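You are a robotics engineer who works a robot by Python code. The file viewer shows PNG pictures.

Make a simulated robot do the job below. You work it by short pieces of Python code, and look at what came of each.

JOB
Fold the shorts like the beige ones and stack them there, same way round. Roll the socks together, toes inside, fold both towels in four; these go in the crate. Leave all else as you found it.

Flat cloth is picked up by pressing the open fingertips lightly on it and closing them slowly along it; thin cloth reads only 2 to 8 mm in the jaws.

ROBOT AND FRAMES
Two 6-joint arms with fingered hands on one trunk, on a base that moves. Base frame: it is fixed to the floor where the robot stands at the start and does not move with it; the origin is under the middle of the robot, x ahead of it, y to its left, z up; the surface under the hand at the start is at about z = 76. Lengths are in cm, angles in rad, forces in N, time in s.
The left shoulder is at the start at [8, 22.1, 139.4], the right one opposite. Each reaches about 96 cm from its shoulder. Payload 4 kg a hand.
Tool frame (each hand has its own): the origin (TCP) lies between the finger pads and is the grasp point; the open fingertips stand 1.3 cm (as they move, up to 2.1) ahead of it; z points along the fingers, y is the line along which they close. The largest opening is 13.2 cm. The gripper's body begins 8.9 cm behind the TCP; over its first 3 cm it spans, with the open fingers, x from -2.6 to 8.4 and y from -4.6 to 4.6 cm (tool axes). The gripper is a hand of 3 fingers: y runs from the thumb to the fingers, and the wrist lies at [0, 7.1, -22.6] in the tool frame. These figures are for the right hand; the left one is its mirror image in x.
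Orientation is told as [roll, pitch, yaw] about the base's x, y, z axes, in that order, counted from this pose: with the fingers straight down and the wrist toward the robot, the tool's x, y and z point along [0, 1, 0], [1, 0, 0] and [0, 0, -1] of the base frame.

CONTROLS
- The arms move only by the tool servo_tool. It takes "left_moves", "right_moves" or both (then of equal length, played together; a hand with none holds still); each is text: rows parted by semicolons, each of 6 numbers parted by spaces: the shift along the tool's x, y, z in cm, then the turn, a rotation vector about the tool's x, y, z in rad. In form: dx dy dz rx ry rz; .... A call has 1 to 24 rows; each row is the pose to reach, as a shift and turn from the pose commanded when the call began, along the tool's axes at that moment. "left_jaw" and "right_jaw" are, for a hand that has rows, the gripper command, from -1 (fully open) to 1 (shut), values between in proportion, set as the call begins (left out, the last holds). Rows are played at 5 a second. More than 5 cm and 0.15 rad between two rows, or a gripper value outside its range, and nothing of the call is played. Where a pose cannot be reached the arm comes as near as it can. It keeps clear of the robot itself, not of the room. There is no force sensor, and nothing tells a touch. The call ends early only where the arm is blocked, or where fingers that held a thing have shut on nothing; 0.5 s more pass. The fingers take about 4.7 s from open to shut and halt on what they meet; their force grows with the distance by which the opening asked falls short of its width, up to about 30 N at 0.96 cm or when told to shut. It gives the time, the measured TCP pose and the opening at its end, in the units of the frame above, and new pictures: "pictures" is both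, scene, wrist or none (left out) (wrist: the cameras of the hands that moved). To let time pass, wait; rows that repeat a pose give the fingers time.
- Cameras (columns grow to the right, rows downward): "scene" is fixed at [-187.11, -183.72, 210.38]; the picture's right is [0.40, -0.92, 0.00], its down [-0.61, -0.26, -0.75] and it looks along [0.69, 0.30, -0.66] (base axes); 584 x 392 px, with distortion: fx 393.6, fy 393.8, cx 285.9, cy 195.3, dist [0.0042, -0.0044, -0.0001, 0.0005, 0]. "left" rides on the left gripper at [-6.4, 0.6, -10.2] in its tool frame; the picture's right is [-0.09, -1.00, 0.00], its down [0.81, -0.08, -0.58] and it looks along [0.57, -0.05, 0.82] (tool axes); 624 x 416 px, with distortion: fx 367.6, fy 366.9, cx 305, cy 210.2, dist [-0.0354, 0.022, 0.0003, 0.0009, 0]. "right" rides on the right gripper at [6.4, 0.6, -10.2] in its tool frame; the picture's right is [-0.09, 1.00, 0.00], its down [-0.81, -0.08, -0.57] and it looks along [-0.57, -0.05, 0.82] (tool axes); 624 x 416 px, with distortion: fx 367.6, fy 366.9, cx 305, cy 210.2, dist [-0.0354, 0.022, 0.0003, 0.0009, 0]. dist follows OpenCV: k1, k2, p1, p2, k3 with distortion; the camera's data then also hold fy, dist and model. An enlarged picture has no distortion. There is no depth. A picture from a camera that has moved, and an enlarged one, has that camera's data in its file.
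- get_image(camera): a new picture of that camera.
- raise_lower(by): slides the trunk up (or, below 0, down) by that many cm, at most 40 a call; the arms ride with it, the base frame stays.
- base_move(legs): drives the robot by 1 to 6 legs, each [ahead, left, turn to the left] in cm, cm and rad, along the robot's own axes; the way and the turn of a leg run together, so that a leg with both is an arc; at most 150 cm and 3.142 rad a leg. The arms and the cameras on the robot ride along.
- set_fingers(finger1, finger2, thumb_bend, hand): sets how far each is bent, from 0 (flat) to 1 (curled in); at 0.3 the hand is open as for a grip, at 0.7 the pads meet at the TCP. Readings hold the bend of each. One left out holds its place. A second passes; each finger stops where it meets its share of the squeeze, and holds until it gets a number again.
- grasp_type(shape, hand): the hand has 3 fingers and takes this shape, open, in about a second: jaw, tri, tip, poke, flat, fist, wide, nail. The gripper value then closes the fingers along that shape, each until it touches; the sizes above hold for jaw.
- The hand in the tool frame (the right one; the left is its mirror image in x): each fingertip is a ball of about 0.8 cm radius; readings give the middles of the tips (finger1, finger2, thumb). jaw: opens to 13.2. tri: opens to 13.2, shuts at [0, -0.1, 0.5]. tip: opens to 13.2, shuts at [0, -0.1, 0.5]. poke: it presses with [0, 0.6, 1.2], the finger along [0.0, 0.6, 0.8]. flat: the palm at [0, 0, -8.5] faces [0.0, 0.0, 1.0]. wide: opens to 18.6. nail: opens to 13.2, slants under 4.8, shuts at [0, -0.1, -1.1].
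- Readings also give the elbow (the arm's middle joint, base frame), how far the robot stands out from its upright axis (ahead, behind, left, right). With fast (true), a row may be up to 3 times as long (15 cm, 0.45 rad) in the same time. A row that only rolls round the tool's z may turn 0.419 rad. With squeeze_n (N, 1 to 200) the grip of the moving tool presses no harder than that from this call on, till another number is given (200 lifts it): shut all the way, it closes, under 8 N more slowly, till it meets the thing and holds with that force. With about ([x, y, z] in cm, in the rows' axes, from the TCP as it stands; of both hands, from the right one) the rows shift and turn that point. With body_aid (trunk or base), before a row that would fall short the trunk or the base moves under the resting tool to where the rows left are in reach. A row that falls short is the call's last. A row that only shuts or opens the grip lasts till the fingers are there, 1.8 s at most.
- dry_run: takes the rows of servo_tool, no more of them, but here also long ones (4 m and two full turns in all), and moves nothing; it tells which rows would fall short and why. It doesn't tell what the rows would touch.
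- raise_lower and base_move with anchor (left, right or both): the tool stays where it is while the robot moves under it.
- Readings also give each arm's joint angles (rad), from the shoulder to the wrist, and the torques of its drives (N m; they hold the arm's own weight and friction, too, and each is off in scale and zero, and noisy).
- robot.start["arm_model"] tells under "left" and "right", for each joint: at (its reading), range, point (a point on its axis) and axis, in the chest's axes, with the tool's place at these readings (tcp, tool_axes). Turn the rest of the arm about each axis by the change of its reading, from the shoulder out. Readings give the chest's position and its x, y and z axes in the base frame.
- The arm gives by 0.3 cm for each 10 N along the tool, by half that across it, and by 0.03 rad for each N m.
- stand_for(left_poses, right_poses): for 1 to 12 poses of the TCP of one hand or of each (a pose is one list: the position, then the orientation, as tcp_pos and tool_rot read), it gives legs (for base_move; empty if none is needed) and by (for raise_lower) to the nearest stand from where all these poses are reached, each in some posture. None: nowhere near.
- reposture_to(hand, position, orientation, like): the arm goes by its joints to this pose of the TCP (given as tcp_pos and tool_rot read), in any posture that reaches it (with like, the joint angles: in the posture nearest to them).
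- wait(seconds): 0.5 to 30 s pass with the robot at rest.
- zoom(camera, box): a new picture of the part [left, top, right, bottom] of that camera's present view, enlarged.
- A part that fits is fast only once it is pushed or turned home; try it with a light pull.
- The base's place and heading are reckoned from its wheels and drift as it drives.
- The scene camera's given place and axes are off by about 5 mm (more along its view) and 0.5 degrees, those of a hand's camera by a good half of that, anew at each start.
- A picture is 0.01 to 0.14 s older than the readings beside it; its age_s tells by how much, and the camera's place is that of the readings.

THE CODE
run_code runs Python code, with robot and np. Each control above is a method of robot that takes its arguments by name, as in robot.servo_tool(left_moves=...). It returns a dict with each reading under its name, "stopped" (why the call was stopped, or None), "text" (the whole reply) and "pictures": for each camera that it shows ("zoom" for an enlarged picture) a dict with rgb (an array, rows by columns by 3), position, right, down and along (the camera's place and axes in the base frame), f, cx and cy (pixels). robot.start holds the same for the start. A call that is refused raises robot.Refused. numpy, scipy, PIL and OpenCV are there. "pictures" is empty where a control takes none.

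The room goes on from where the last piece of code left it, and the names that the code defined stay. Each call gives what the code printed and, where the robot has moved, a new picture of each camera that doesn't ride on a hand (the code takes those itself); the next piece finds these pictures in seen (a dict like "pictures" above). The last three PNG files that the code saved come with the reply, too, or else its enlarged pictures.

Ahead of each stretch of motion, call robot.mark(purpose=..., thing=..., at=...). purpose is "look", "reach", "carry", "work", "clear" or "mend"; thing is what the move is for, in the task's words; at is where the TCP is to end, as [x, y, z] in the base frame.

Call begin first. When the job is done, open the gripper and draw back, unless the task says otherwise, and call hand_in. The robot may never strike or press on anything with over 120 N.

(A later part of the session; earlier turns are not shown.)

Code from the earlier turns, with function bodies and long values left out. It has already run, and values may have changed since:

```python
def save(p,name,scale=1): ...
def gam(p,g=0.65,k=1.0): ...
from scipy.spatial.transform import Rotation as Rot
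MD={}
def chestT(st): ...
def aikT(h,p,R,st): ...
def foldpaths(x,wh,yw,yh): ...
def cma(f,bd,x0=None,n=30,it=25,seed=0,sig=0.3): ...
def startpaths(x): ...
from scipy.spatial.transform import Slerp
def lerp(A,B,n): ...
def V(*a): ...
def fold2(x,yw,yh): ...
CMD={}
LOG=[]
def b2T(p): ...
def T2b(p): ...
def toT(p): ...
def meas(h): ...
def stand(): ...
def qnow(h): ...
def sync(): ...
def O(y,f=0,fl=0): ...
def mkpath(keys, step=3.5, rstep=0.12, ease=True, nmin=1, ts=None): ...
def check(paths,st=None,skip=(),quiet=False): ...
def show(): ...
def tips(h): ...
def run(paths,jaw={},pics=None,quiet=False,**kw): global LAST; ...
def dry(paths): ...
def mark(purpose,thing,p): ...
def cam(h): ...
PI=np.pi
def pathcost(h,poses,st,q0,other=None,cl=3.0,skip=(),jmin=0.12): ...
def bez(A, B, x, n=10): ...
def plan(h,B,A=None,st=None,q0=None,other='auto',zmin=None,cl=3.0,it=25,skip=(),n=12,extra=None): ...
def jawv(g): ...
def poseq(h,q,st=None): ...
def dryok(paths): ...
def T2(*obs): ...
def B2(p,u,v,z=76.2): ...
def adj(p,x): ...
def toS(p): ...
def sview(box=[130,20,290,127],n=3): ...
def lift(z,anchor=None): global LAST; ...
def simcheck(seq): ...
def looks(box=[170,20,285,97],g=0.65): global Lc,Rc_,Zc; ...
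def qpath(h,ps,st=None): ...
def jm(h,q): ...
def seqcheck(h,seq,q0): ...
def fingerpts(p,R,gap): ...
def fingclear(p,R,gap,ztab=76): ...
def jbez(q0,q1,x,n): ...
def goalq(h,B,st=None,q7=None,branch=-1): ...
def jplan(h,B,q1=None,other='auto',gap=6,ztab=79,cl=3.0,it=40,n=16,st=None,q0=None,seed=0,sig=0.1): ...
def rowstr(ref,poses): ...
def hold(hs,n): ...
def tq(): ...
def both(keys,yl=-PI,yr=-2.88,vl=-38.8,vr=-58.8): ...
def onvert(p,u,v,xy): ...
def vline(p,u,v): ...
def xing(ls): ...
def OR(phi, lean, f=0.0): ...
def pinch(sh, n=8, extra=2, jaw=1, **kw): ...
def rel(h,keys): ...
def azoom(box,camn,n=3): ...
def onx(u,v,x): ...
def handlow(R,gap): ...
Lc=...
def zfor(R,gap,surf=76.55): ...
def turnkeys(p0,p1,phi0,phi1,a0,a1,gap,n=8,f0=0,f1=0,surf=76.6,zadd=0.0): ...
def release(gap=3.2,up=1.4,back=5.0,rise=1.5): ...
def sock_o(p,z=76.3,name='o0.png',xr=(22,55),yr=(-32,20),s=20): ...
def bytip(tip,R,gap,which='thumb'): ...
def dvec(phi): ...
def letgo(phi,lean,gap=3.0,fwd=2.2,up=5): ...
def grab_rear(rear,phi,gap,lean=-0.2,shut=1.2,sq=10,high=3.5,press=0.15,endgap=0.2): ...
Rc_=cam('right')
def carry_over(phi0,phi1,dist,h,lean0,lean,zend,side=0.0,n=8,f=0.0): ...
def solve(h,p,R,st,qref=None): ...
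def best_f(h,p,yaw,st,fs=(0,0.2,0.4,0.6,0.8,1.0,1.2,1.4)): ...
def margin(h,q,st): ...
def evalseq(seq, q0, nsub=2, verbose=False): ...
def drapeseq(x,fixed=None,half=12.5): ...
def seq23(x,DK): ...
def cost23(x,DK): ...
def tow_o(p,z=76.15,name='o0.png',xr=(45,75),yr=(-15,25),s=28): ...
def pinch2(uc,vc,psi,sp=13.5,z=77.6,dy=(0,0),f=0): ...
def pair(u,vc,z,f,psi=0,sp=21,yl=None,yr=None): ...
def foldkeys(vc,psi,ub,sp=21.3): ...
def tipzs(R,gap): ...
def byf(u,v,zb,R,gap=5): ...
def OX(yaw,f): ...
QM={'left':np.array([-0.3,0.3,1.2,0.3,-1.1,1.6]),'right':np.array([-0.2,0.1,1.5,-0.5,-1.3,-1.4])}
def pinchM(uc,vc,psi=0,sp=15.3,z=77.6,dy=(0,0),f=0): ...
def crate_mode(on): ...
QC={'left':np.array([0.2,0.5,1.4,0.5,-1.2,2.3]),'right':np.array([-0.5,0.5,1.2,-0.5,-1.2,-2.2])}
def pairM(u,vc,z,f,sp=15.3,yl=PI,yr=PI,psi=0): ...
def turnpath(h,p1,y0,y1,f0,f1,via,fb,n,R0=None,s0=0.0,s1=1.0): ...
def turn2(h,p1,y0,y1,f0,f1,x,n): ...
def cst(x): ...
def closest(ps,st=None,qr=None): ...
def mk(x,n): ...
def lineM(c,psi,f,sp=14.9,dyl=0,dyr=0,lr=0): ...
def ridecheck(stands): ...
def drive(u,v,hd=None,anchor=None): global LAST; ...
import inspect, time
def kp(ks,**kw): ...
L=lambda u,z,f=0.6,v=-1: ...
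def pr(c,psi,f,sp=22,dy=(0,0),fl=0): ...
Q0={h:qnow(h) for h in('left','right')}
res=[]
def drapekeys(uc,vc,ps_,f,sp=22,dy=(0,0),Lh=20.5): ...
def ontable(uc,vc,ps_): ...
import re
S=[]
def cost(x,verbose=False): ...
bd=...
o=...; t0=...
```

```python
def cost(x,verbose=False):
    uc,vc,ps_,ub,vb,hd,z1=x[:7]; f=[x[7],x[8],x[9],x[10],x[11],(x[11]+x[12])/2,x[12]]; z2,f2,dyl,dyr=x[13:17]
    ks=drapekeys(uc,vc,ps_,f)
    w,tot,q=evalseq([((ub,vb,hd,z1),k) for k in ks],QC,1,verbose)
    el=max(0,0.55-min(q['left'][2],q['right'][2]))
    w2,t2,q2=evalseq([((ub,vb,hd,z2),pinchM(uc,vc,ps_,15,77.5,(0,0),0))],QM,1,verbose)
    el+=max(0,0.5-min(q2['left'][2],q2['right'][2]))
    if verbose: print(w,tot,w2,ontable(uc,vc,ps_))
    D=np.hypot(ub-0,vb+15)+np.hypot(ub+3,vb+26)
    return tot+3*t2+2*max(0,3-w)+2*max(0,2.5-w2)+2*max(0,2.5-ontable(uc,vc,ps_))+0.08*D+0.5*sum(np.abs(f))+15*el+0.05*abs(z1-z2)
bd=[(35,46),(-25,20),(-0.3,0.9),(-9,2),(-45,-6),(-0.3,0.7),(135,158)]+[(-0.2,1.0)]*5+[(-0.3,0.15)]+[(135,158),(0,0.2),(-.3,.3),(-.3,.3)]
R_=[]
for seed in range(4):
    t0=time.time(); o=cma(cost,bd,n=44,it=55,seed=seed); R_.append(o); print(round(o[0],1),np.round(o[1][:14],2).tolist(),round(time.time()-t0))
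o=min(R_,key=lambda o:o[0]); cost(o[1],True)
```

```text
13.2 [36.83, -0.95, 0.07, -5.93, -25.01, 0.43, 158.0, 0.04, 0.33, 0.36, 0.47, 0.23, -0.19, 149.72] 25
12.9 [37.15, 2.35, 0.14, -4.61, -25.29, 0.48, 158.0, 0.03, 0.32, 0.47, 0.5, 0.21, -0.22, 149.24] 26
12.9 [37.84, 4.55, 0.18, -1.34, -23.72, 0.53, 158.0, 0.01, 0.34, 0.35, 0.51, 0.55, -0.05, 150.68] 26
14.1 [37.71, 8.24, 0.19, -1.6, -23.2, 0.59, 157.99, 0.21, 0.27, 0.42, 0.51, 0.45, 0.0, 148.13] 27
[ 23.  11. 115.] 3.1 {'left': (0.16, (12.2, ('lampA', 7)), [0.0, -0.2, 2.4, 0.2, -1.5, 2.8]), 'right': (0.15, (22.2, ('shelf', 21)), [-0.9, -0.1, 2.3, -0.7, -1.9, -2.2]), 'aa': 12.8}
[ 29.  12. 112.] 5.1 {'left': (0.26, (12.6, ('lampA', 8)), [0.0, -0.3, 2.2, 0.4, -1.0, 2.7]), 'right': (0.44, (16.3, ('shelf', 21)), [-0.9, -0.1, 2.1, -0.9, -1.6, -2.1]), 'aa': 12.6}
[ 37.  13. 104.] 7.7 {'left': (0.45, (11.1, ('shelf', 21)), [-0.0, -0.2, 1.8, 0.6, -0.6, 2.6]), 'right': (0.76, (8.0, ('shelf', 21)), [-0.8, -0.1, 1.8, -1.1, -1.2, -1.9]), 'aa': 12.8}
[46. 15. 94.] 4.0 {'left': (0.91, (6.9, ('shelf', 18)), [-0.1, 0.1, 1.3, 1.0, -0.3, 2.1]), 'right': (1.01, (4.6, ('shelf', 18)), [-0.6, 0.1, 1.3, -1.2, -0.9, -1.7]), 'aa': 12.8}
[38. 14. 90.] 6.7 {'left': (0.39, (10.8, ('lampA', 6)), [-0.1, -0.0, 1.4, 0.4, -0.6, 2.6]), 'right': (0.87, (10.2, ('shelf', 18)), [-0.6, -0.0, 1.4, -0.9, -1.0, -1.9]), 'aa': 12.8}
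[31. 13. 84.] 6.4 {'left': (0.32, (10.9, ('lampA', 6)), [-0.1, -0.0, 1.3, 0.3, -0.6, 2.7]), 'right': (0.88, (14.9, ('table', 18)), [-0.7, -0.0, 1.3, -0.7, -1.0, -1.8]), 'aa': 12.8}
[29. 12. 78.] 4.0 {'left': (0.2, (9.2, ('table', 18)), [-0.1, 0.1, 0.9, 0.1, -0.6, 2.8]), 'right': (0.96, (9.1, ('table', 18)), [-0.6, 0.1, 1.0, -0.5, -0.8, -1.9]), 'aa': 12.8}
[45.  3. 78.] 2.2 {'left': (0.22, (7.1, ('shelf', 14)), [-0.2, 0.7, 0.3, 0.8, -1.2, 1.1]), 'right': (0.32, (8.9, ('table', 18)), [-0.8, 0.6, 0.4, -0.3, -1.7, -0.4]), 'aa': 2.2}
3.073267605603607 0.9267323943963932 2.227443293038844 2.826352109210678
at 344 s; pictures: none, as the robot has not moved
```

```python
def cost(x,verbose=False):
    uc,vc,ps_,ub,vb,hd,z1=x[:7]; f=[x[7],x[8],x[9],x[10],x[11],(x[11]+x[12])/2,x[12]]; u2,v2,h2,z2=x[13:17]
    ks=drapekeys(uc,vc,ps_,f)
    w,tot,q=evalseq([((ub,vb,hd,z1),k) for k in ks],QC,1,verbose)
    el=max(0,0.6-min(q['left'][2],q['right'][2]))
    w2,t2,q2=evalseq([((u2,v2,h2,z2),pinchM(uc,vc,ps_,15,77.5))],QM,1,verbose)
    el+=max(0,0.6-min(q2['left'][2],q2['right'][2]))
    if verbose: print(w,tot,w2,ontable(uc,vc,ps_))
    D=np.hypot(ub,vb+15)+np.hypot(ub-u2,vb-v2)+np.hypot(u2+3,v2+26)+15*(abs(hd-h2))
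    return tot+3*t2+2*max(0,3-w)+2*max(0,2.5-w2)+2*max(0,3-ontable(uc,vc,ps_))+0.08*D+0.5*sum(np.abs(f))+15*el
bd=[(35,46),(-25,20),(-0.3,0.9),(-9,2),(-45,-6),(-0.3,0.7),(135,158)]+[(-0.2,1.0)]*5+[(-0.3,0.1)]+[(-9,2),(-30,-6),(-0.5,0.6),(135,157)]
R_=[]
for seed in range(4):
    t0=time.time(); o=cma(cost,bd,n=44,it=60,seed=seed); R_.append(o); print(round(o[0],1),np.round(o[1],2).tolist(),round(time.time()-t0))
o=min(R_,key=lambda o:o[0]); cost(o[1],True)
```

```text
8.6 [37.77, -17.67, 0.12, -7.94, -42.95, 0.67, 151.69, 0.88, 0.87, 0.53, 0.49, 0.27, 0.07, -0.29, -11.21, 0.0, 156.91] 29
8.0 [37.28, -13.39, 0.13, -7.5, -43.28, 0.39, 157.97, 0.04, 0.26, 0.2, 0.48, 0.42, -0.22, 1.14, -7.78, 0.09, 157.0] 29
7.6 [37.48, -14.3, 0.12, -7.21, -44.25, 0.39, 157.86, 0.05, 0.11, 0.1, 0.46, 0.02, 0.02, 1.14, -7.87, 0.09, 156.58] 29
8.8 [38.44, -11.69, 0.21, -3.4, -43.77, 0.68, 156.16, 0.55, 0.39, 0.5, 0.57, 0.24, -0.11, -2.6, -6.95, -0.0, 156.28] 28
[ 23.  -5. 115.] 4.0 {'left': (0.2, (24.6, ('shelf', 21)), [0.2, -0.2, 2.4, 0.3, -1.5, 2.8]), 'right': (0.21, (22.2, ('shelf', 21)), [-0.9, 0.0, 2.2, -0.7, -1.8, -2.3]), 'aa': 12.3}
[ 30.  -4. 112.] 4.0 {'left': (0.2, (17.3, ('shelf', 21)), [0.1, -0.1, 2.1, 0.3, -1.3, 2.8]), 'right': (0.42, (14.8, ('shelf', 21)), [-0.8, 0.0, 2.0, -0.7, -1.6, -2.3]), 'aa': 12.7}
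[ 38.  -3. 104.] 4.0 {'left': (0.2, (8.1, ('shelf', 21)), [0.0, 0.1, 1.7, 0.3, -1.1, 2.8]), 'right': (0.71, (5.5, ('shelf', 21)), [-0.6, 0.1, 1.7, -0.6, -1.3, -2.2]), 'aa': 12.8}
[47. -2. 94.] 4.1 {'left': (0.88, (6.1, ('shelf', 18)), [0.0, 0.2, 1.2, 1.0, -0.4, 2.1]), 'right': (1.09, (4.1, ('shelf', 18)), [-0.6, 0.2, 1.1, -1.2, -0.9, -1.7]), 'aa': 12.8}
[38. -3. 90.] 5.7 {'left': (0.28, (10.5, ('shelf', 18)), [0.0, 0.1, 1.3, 0.3, -0.8, 2.7]), 'right': (0.94, (8.4, ('shelf', 18)), [-0.6, 0.2, 1.2, -0.6, -1.0, -2.1]), 'aa': 12.8}
[32. -4. 84.] 7.1 {'left': (0.46, (14.9, ('table', 18)), [0.1, 0.0, 1.2, 0.4, -0.6, 2.5]), 'right': (1.05, (14.9, ('table', 18)), [-0.7, 0.1, 1.1, -0.8, -0.9, -1.8]), 'aa': 12.8}
[30. -4. 78.] 5.2 {'left': (0.68, (9.4, ('table', 18)), [0.1, 0.1, 1.0, 0.6, -0.4, 2.3]), 'right': (0.76, (9.4, ('table', 18)), [-0.8, 0.2, 0.8, -0.9, -0.8, -1.5]), 'aa': 12.8}
[ 45. -13.  78.] 4.0 {'left': (0.57, (6.8, ('shelf', 14)), [-0.6, 0.4, 0.6, 0.9, -0.7, 1.6]), 'right': (0.4, (8.9, ('table', 18)), [-0.8, -0.1, 1.2, -0.5, -1.6, -0.7]), 'aa': 4.0}
4.029852971810843 0 4.002745642119011 3.3662603716296324
at 344 s; pictures: none, as the robot has not moved
```

```python
def ride(ps,s0,s1):
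    R0,t0=chestT(s0); R1,t1=chestT(s1); D=R1@R0.T
    return {h:(D@(np.array(p,float)-t0)+t1,D@R) for h,(p,R) in ps.items()}
S0=stand()
for A in[(1,-14,0.4,134),(0,-14,0.35,134),(2,-15,0.4,134),(1,-12,0.3,135),(1,-14,0.4,131)]:
    B=(-7,-39,0.38,157.5)
    pre=pr((43,24,120-157+A[3]),0,0.45,18)
    k0=ride(pre,A,S0)
    dk=drapekeys(38,-10.5,0.1,[0.1,0.2,0.3,0.47,0.25,0.1,-0.05])
    up=ride(dk[0],B,A)
    A2=(A[0],A[1],A[2],157)
    seq=[(S0,k0),(A2,ride(k0,S0,A2)),(A,pre),(A,pr((52,26,85),0,0.25,17.5)),(A,pr((59.8,26.5,77.4),0,0.03,17.5)),(A,pr((59.8,26.5,80),0,0.05,17.5)),(A,pr((48,23,86),0,0.15,21)),(A,up),(A2,ride(up,A,A2)),(B,dk[0])]+[(B,k) for k in dk[1:]]
    print(A,np.round(evalseq(seq,Q0,3)[:2],1))
A=(1,-14,0.4,134); A2=(1,-14,0.4,157); pre=pr((43,24,97),0,0.45,18); k0=ride(pre,A,S0); up=ride(dk[0],B,A)
seq=[(S0,k0),(A2,ride(k0,S0,A2)),(A,pre),(A,pr((52,26,85),0,0.25,17.5)),(A,pr((59.8,26.5,77.4),0,0.03,17.5)),(A,pr((59.8,26.5,80),0,0.05,17.5)),(A,pr((48,23,86),0,0.15,21)),(A,up),(A2,ride(up,A,A2)),(B,dk[0])]+[(B,k) for k in dk[1:]]
evalseq(seq,Q0,1,True)
for C in[(0,-6,0.08,155),(0,-7,0.1,155),(-2,-6,0.0,152),(-3,-6,0.0,148),(1,-7,0.2,155)]: evalseq([(C,pinchM(38,-10.5,0.1,15,77.5))],QM,1,True)
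```

```text
(1, -14, 0.4, 134) [ 1.9 11.1]
(0, -14, 0.35, 134) [ 1.9 11.1]
(2, -15, 0.4, 134) [ 1.9 11.1]
(1, -12, 0.3, 135) [ 1.9 11.1]
(1, -14, 0.4, 131) [ 1.9 11.1]
[ 48.  10. 120.] 6.9 {'left': (0.42, (10.3, ('crate', 18)), [0.3, 0.1, 2.2, 0.7, -1.3, 2.6]), 'right': (0.39, (13.1, ('crate', 18)), [-1.0, 0.3, 1.8, -1.1, -1.6, -2.1]), 'aa': 6.9}
[ 43.  33. 120.] 5.0 {'left': (0.42, (5.0, ('lampB', 6)), [0.3, 0.1, 2.2, 0.7, -1.3, 2.6]), 'right': (0.39, (14.1, ('crate', 18)), [-1.0, 0.3, 1.8, -1.1, -1.6, -2.1]), 'aa': 6.9}
[43. 33. 97.] 6.1 {'left': (0.42, (6.1, ('lampA', 0)), [0.3, 0.1, 2.2, 0.7, -1.3, 2.6]), 'right': (0.39, (7.0, ('shelf', 21)), [-1.0, 0.3, 1.8, -1.1, -1.6, -2.1]), 'aa': 6.9}
[52. 35. 85.] 6.1 {'left': (0.49, (6.1, ('lampA', 0)), [0.2, 0.3, 1.6, 0.5, -1.1, 2.5]), 'right': (0.65, (7.0, ('shelf', 15)), [-0.7, 0.4, 1.4, -0.9, -1.4, -2.0]), 'aa': 6.9}
[60. 35. 77.] 3.8 {'left': (0.47, (6.1, ('lampA', 0)), [0.1, 0.6, 0.9, 0.4, -0.9, 2.5]), 'right': (0.74, (3.8, ('brL2', 14)), [-0.6, 0.7, 0.8, -0.7, -1.1, -2.0]), 'aa': 7.8}
[60. 35. 80.] 1.9 {'left': (0.44, (6.1, ('lampA', 0)), [0.1, 0.6, 1.0, 0.4, -1.0, 2.6]), 'right': (0.85, (1.9, ('brL2', 14)), [-0.6, 0.6, 0.9, -0.7, -1.2, -2.0]), 'aa': 7.7}
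[48. 34. 86.] 5.9 {'left': (0.42, (6.1, ('lampA', 0)), [0.2, 0.2, 1.7, 0.4, -1.2, 2.6]), 'right': (0.51, (7.5, ('shelf', 16)), [-0.7, 0.3, 1.6, -0.7, -1.5, -2.1]), 'aa': 10.1}
[31. 25. 92.] 3.4 {'left': (0.17, (6.1, ('lampA', 0)), [0.2, -0.2, 2.4, 0.3, -1.5, 2.8]), 'right': (0.22, (15.1, ('shelf', 18)), [-1.0, 0.0, 2.2, -0.8, -1.8, -2.2]), 'aa': 12.3}
[ 31.  25. 114.] 3.4 {'left': (0.17, (5.0, ('lampA', 6)), [0.2, -0.2, 2.4, 0.3, -1.5, 2.8]), 'right': (0.22, (15.3, ('shelf', 21)), [-1.0, 0.0, 2.2, -0.8, -1.8, -2.2]), 'aa': 12.3}
[ 24.  -1. 115.] 3.4 {'left': (0.17, (24.3, ('shelf', 21)), [0.2, -0.2, 2.4, 0.3, -1.5, 2.8]), 'right': (0.22, (22.3, ('shelf', 21)), [-1.0, 0.0, 2.2, -0.8, -1.8, -2.2]), 'aa': 12.3}
[ 31.  -0. 112.] 4.5 {'left': (0.23, (17.2, ('shelf', 21)), [0.1, -0.1, 2.2, 0.3, -1.2, 2.8]), 'right': (0.45, (15.1, ('shelf', 21)), [-0.8, 0.0, 2.0, -0.8, -1.6, -2.2]), 'aa': 12.5}
[ 39.   1. 104.] 6.1 {'left': (0.31, (8.7, ('shelf', 21)), [0.1, -0.0, 1.8, 0.4, -0.8, 2.7]), 'right': (0.79, (6.5, ('shelf', 21)), [-0.7, 0.0, 1.7, -0.8, -1.2, -2.1]), 'aa': 12.8}
[48.  2. 94.] 4.0 {'left': (0.86, (5.6, ('shelf', 18)), [0.0, 0.1, 1.2, 1.0, -0.4, 2.1]), 'right': (1.14, (4.0, ('shelf', 18)), [-0.6, 0.2, 1.2, -1.2, -0.9, -1.7]), 'aa': 12.8}
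[39.  1. 90.] 6.6 {'left': (0.52, (12.0, ('shelf', 18)), [0.0, 0.0, 1.4, 0.5, -0.6, 2.5]), 'right': (1.02, (10.2, ('shelf', 18)), [-0.7, 0.1, 1.3, -0.9, -1.0, -1.8]), 'aa': 12.8}
[33.  0. 84.] 6.4 {'left': (0.55, (14.9, ('table', 18)), [0.1, -0.0, 1.3, 0.5, -0.5, 2.5]), 'right': (0.99, (14.8, ('table', 18)), [-0.7, 0.1, 1.1, -0.9, -0.9, -1.7]), 'aa': 12.8}
[30. -0. 78.] 5.9 {'left': (0.5, (9.4, ('table', 18)), [0.0, 0.1, 1.0, 0.4, -0.5, 2.5]), 'right': (0.83, (9.4, ('table', 18)), [-0.7, 0.2, 0.9, -0.8, -0.8, -1.7]), 'aa': 12.8}
[ 45. -10.  78.] 3.2 {'left': (0.68, (6.4, ('shelf', 14)), [-0.5, 0.3, 0.7, 0.8, -0.8, 1.6]), 'right': (0.34, (8.9, ('table', 18)), [-0.8, -0.1, 1.2, -0.5, -1.7, -0.7]), 'aa': 3.2}
[ 45. -10.  78.] 3.1 {'left': (0.68, (6.4, ('shelf', 14)), [-0.5, 0.3, 0.7, 0.8, -0.8, 1.6]), 'right': (0.33, (8.9, ('table', 18)), [-0.8, -0.1, 1.2, -0.5, -1.7, -0.7]), 'aa': 3.1}
[ 45. -10.  78.] 2.1 {'left': (0.9, (6.4, ('shelf', 14)), [-0.5, 0.2, 0.9, 0.8, -0.9, 1.7]), 'right': (0.29, (8.9, ('table', 18)), [-0.8, -0.0, 1.3, -0.5, -1.7, -0.8]), 'aa': 2.1}
[ 45. -10.  78.] 1.0 {'left': (0.97, (6.4, ('shelf', 14)), [-0.4, 0.2, 1.1, 0.7, -1.0, 1.8]), 'right': (0.19, (8.9, ('table', 18)), [-0.8, -0.1, 1.4, -0.5, -1.8, -0.9]), 'aa': 1.0}
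[ 45. -10.  78.] 3.3 {'left': (0.57, (6.4, ('shelf', 14)), [-0.6, 0.4, 0.6, 0.9, -0.8, 1.5]), 'right': (0.31, (8.9, ('table', 18)), [-0.7, -0.1, 1.3, -0.4, -1.7, -0.7]), 'aa': 3.3}
at 344 s; pictures: none, as the robot has not moved
```

```python
A=(2,-16,0.38,134); A2=(2,-16,0.38,157)
pre=pr((43,24,98),0,0.45,18); k0=ride(pre,A,S0); print({h:np.round(k0[h][0],1) for h in k0})
mid={h:((CMD[h][0]+k0[h][0])/2+V(0,0,1.5),Slerp([0,1],Rot.from_matrix([CMD[h][1],k0[h][1]]))(0.5).as_matrix()) for h in k0}
P=kp([mid,k0],step=3.5); check(P)
if dryok(P):
    mark('clear','purple towel',P['left'][-1][0]); run(P)
    ridecheck([tuple(np.array(S0)+(np.array(A2)-np.array(S0))*t) for t in(0.25,0.5,0.75,1)]+[(2,-16,0.38,z) for z in(150,143,134)])
looks([110,0,235,100],0.6)
```

```text
{'left': array([ 47.1,  13.5, 121. ]), 'right': array([ 43.3,  -4.1, 121. ])}
n 6 {'left': "jm 0.23@0 env (10.8, ('crate', 18))@0 dq 0.08 qend [0.41, 0.08, 2.16, 0.73, -1.32, 2.53]", 'right': "jm 0.37@5 env (10.8, ('crate', 18))@0 dq 0.09 qend [-1.01, 0.4, 1.71, -1.11, -1.64, -2.13]"} armarm 6.0@0
left [ 46.94  13.63 121.03] err [-0.14  0.11  0.05] [ 0.001 -0.004 -0.002] gap 3.48 tipsZ [118.59 118.64 121.09]
right [ 43.12  -3.94 120.98] err [-0.17  0.14  0.  ] [ 0.001 -0.004  0.002] gap 3.51 tipsZ [118.65 118.69 121.05]
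stand [ -3.455 -25.701   0.168 156.98 ] t 345.7 stopped None
[ -2.  -23.3   0.2 157. ] [(13.5, ('crate', 18)), (14.7, ('crate', 18))]
[ -0.7 -20.9   0.3 157. ] [(11.7, ('lampB', 6)), (14.7, ('crate', 18))]
[  0.7 -18.4   0.3 157. ] [(9.2, ('lampB', 6)), (14.9, ('crate', 18))]
[  2.  -16.    0.4 157. ] [(6.9, ('lampB', 6)), (15.1, ('crate', 18))]
[  2.  -16.    0.4 150. ] [(7.3, ('lampB', 6)), (10.1, ('shelf', 21))]
[  2.  -16.    0.4 143. ] [(8.2, ('lampC', 10)), (6.0, ('shelf', 21))]
[  2.  -16.    0.4 134. ] [(8.3, ('lampA', 0)), (6.5, ('shelf', 21))]
at 346 s; pictures: scene, l.png, r.png, z.png
```

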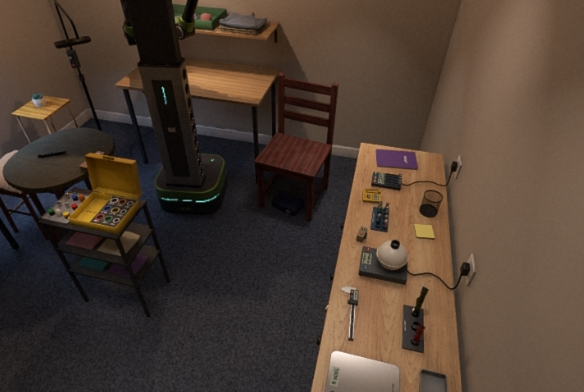

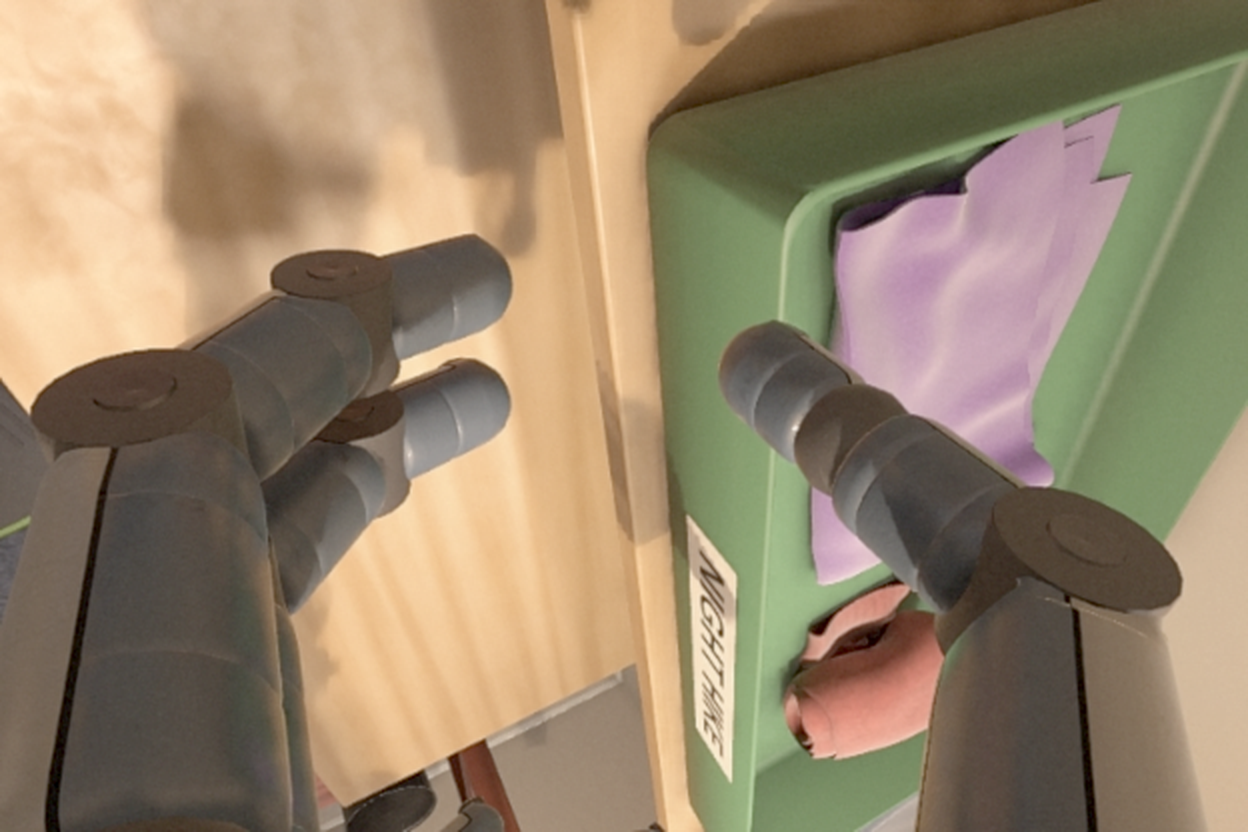

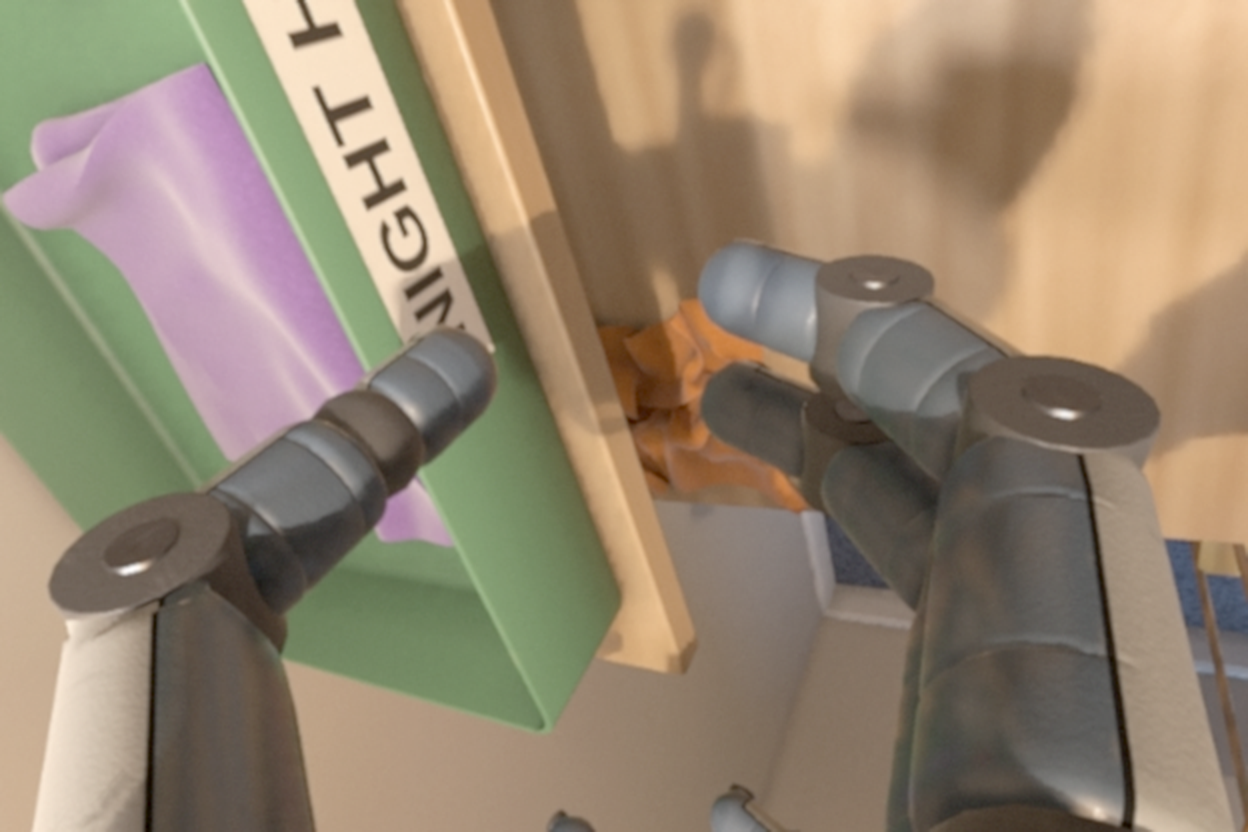

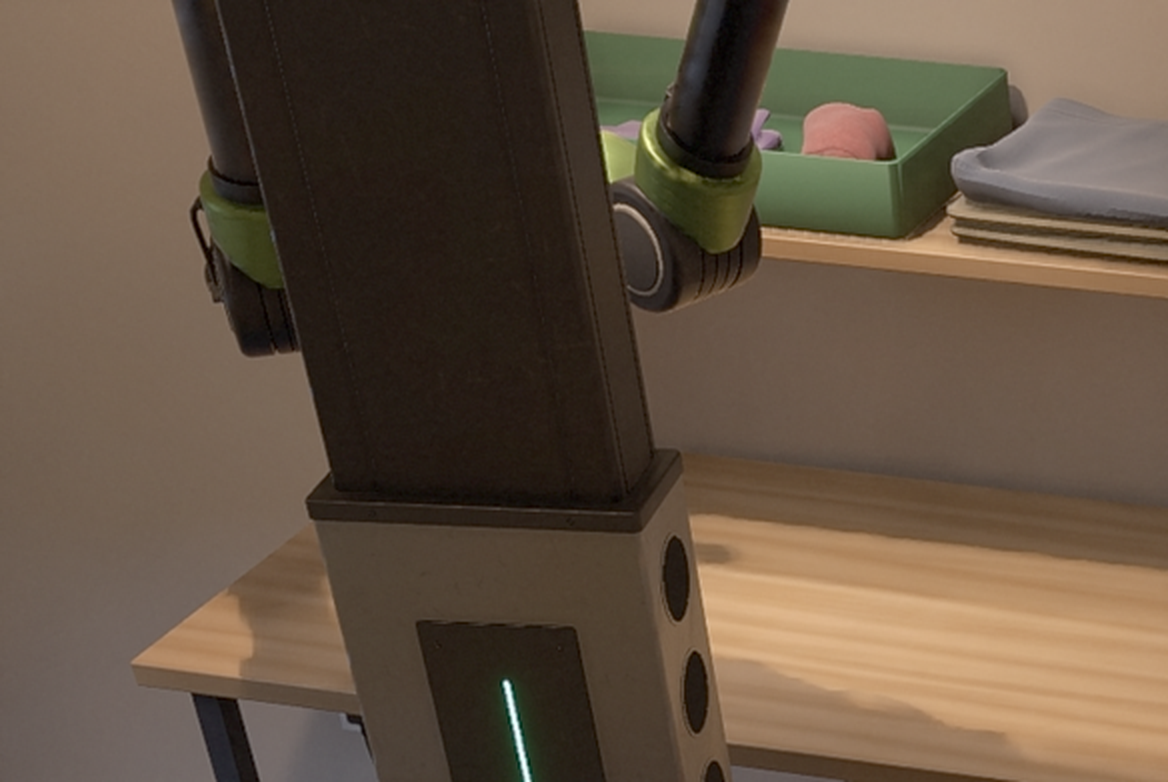

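```python
mark('reach','orange towel',pre['left'][0]); drive(2,-16,0.38)
st=stand(); ridecheck([(st[0],st[1],st[2],z) for z in(157,150,146,143,140,134)])
looks([110,0,235,100],0.6); OR0=(Lc,Rc_)
```

```text
left [ 42.84  32.84 121.18] err [0. 0. 0.] [0. 0. 0.] gap 3.48 tipsZ [118.74 118.79 121.24]
right [ 42.8   14.8  121.12] err [0. 0. 0.] [0. 0. 0.] gap 3.51 tipsZ [118.79 118.83 121.19]
stand [  1.89 -16.2    0.38 156.98] t 347.8 stopped None
[  1.9 -16.2   0.4 157. ] [(7.0, ('lampB', 6)), (15.3, ('crate', 18))]
[  1.9 -16.2   0.4 150. ] [(7.4, ('lampB', 6)), (10.4, ('shelf', 21))]
[  1.9 -16.2   0.4 146. ] [(8.3, ('lampC', 10)), (7.6, ('shelf', 21))]
[  1.9 -16.2   0.4 143. ] [(8.3, ('lampC', 10)), (6.3, ('shelf', 21))]
[  1.9 -16.2   0.4 140. ] [(8.3, ('lampC', 10)), (5.8, ('shelf', 21))]
[  1.9 -16.2   0.4 134. ] [(8.3, ('lampA', 0)), (6.7, ('shelf', 21))]
at 348 s; pictures: scene, l.png, r.png, z.png
```

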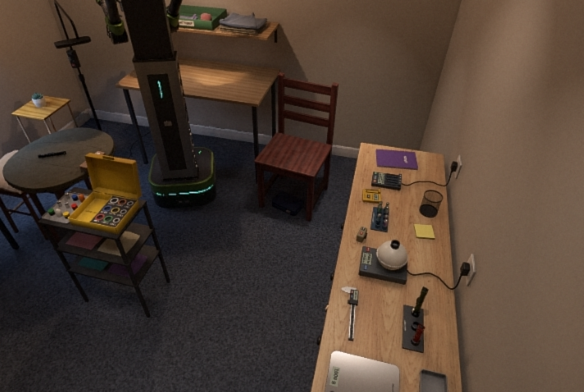

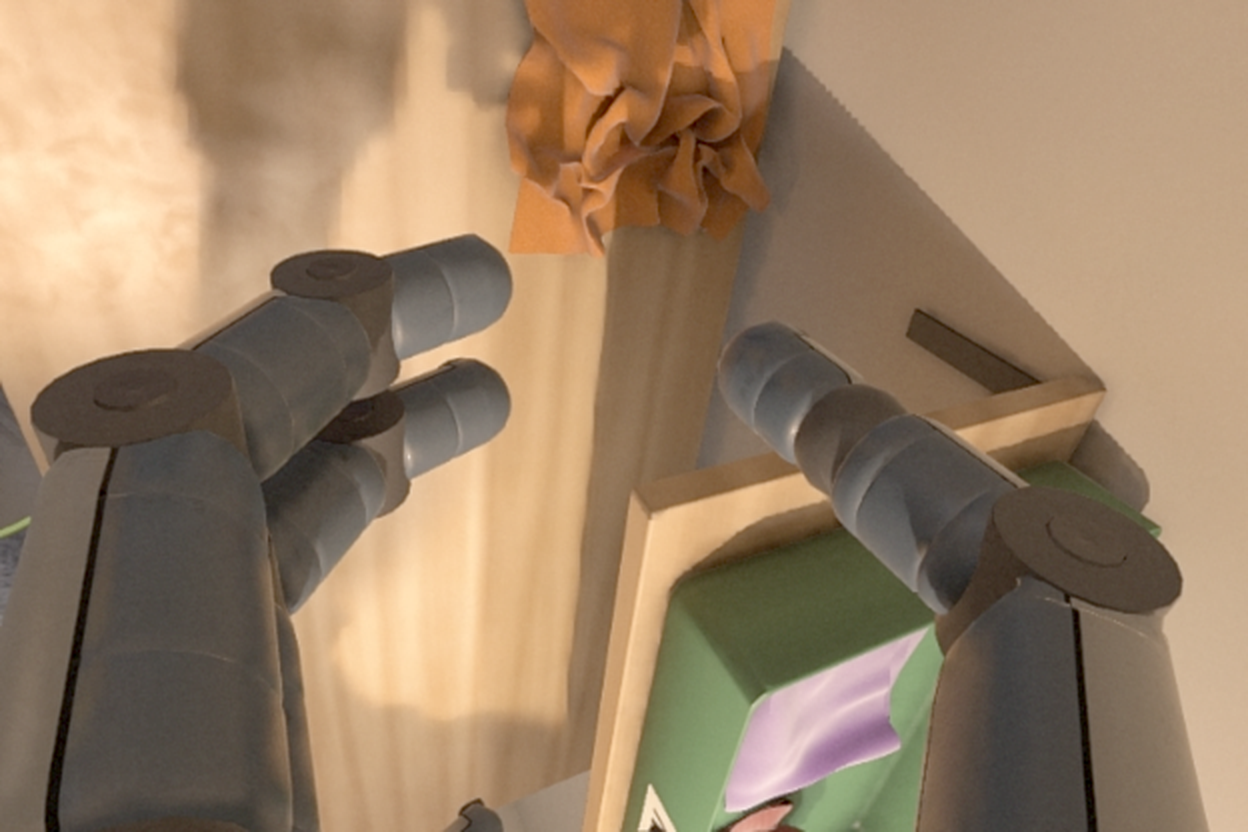

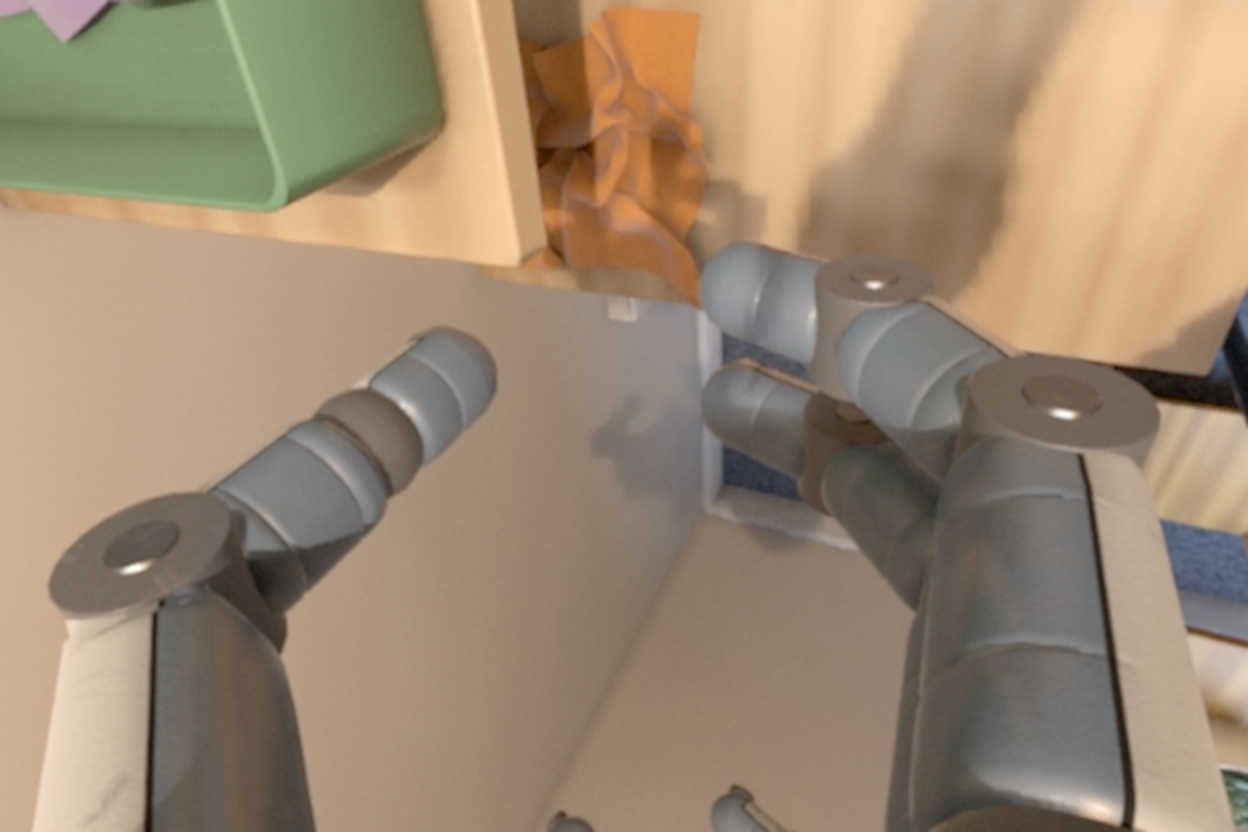

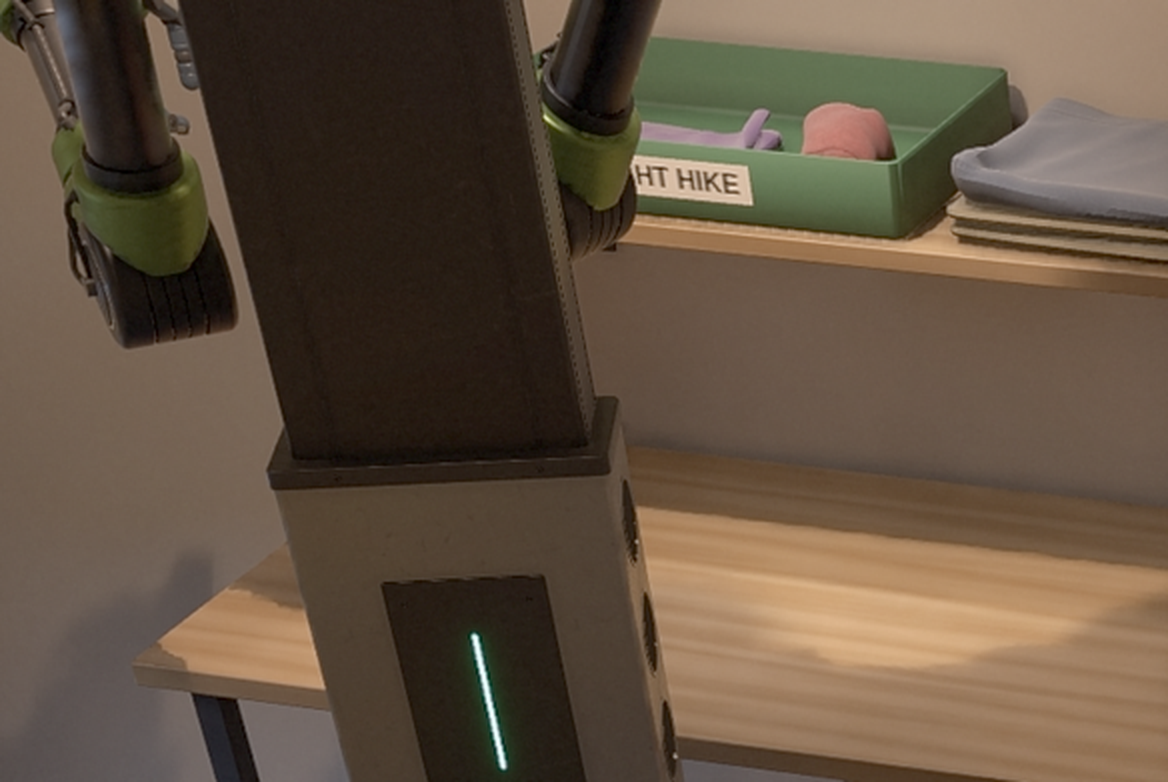

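```python
print('shelf corner',T2((Lc,650,515),(Rc_,522,262)), 'FR corner',T2((Lc,510,252),(Rc_,698,14)))
lift(134)
looks([110,0,235,100],0.7); OR1=(Lc,Rc_)
```

```text
shelf corner (array([ 51.48,  17.97, 110.55]), [0.08, 0.08]) FR corner (array([57.99, 15.06, 75.2 ]), [0.29, 0.29])
left [42.92 33.09 98.09] err [0. 0. 0.] [0. 0. 0.] gap 3.48 tipsZ [95.65 95.7  98.15]
right [42.93 15.07 98.13] err [0. 0. 0.] [0. 0. 0.] gap 3.51 tipsZ [95.8  95.84 98.2 ]
stand [  1.993 -15.983   0.38  134.   ] t 351.0 stopped None
at 351 s; pictures: scene, l.png, r.png, z.png
```

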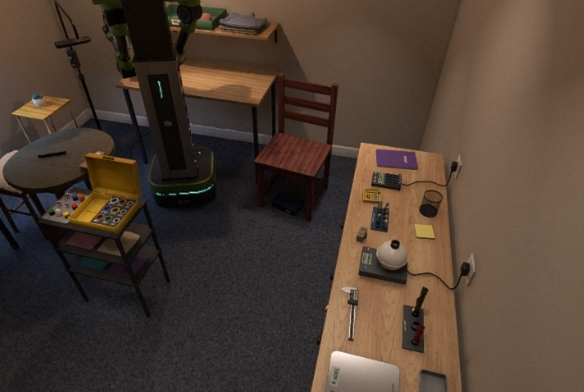

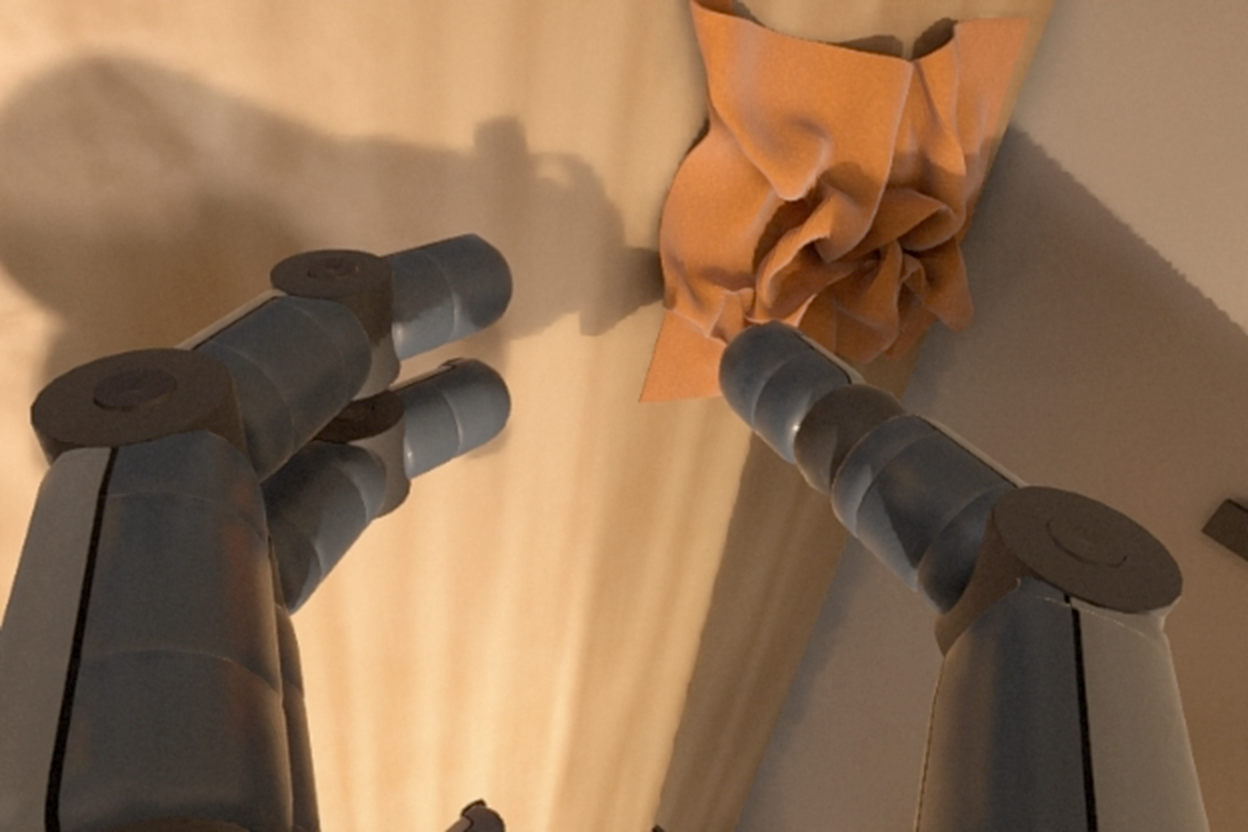

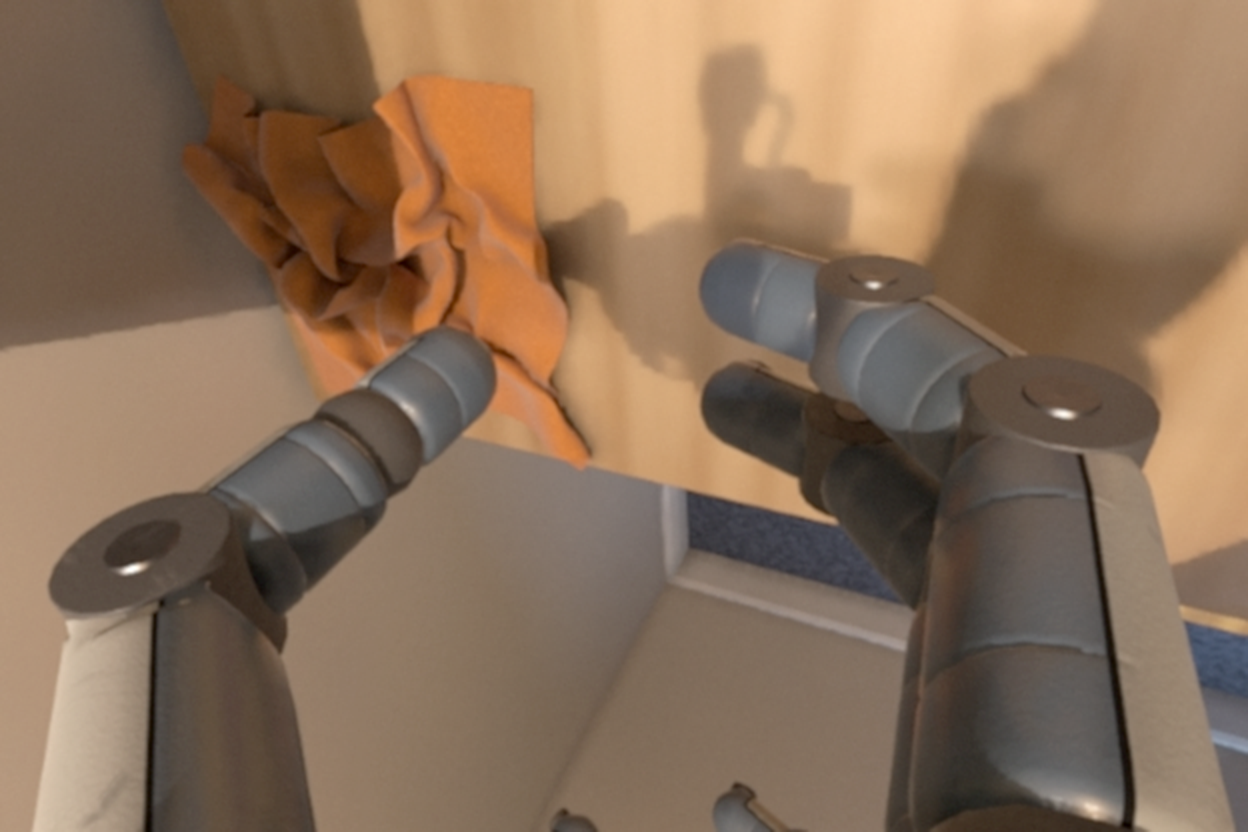

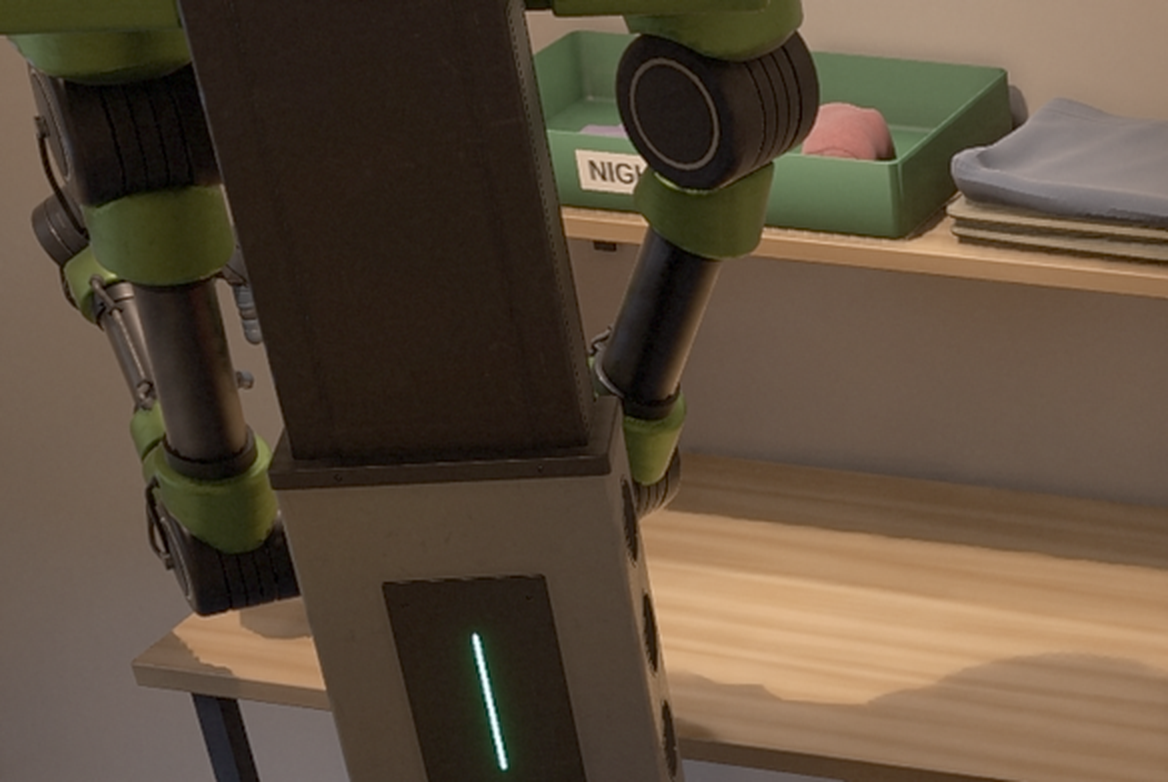

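```python
print('FR',T2((Lc,640,402),(Rc_,531,89)),B2(Lc,640,402,76.15),B2(Rc_,531,89,76.15))
print('BL',B2(Lc,1030,18,76.15))
print('FL',B2(Rc_,588,462,76.2),B2(Rc_,580,467,77),B2(Lc,692,2,77))
a=azoom([325,0,445,80],'left'); save(gam(a,0.75),'a.png',2); Za=a
b=azoom([225,165,330,240],'right'); save(gam(b,0.75),'b.png',2); Zb=b
tow_o(Lc,76.3,'o0.png',(52,84),(10,42),26)
```

```text
FR (array([57.78, 15.22, 75.68]), [0.16, 0.16]) [57.3 15.7 76.2] [57.7 15.1 76.2]
BL [79.1 36.8 76.2]
FL [57.4 37.1 76.2] [57.5 36.9 77. ] [56.6 36.7 77. ]
at 351 s; pictures: a.png, b.png, o0.png
```

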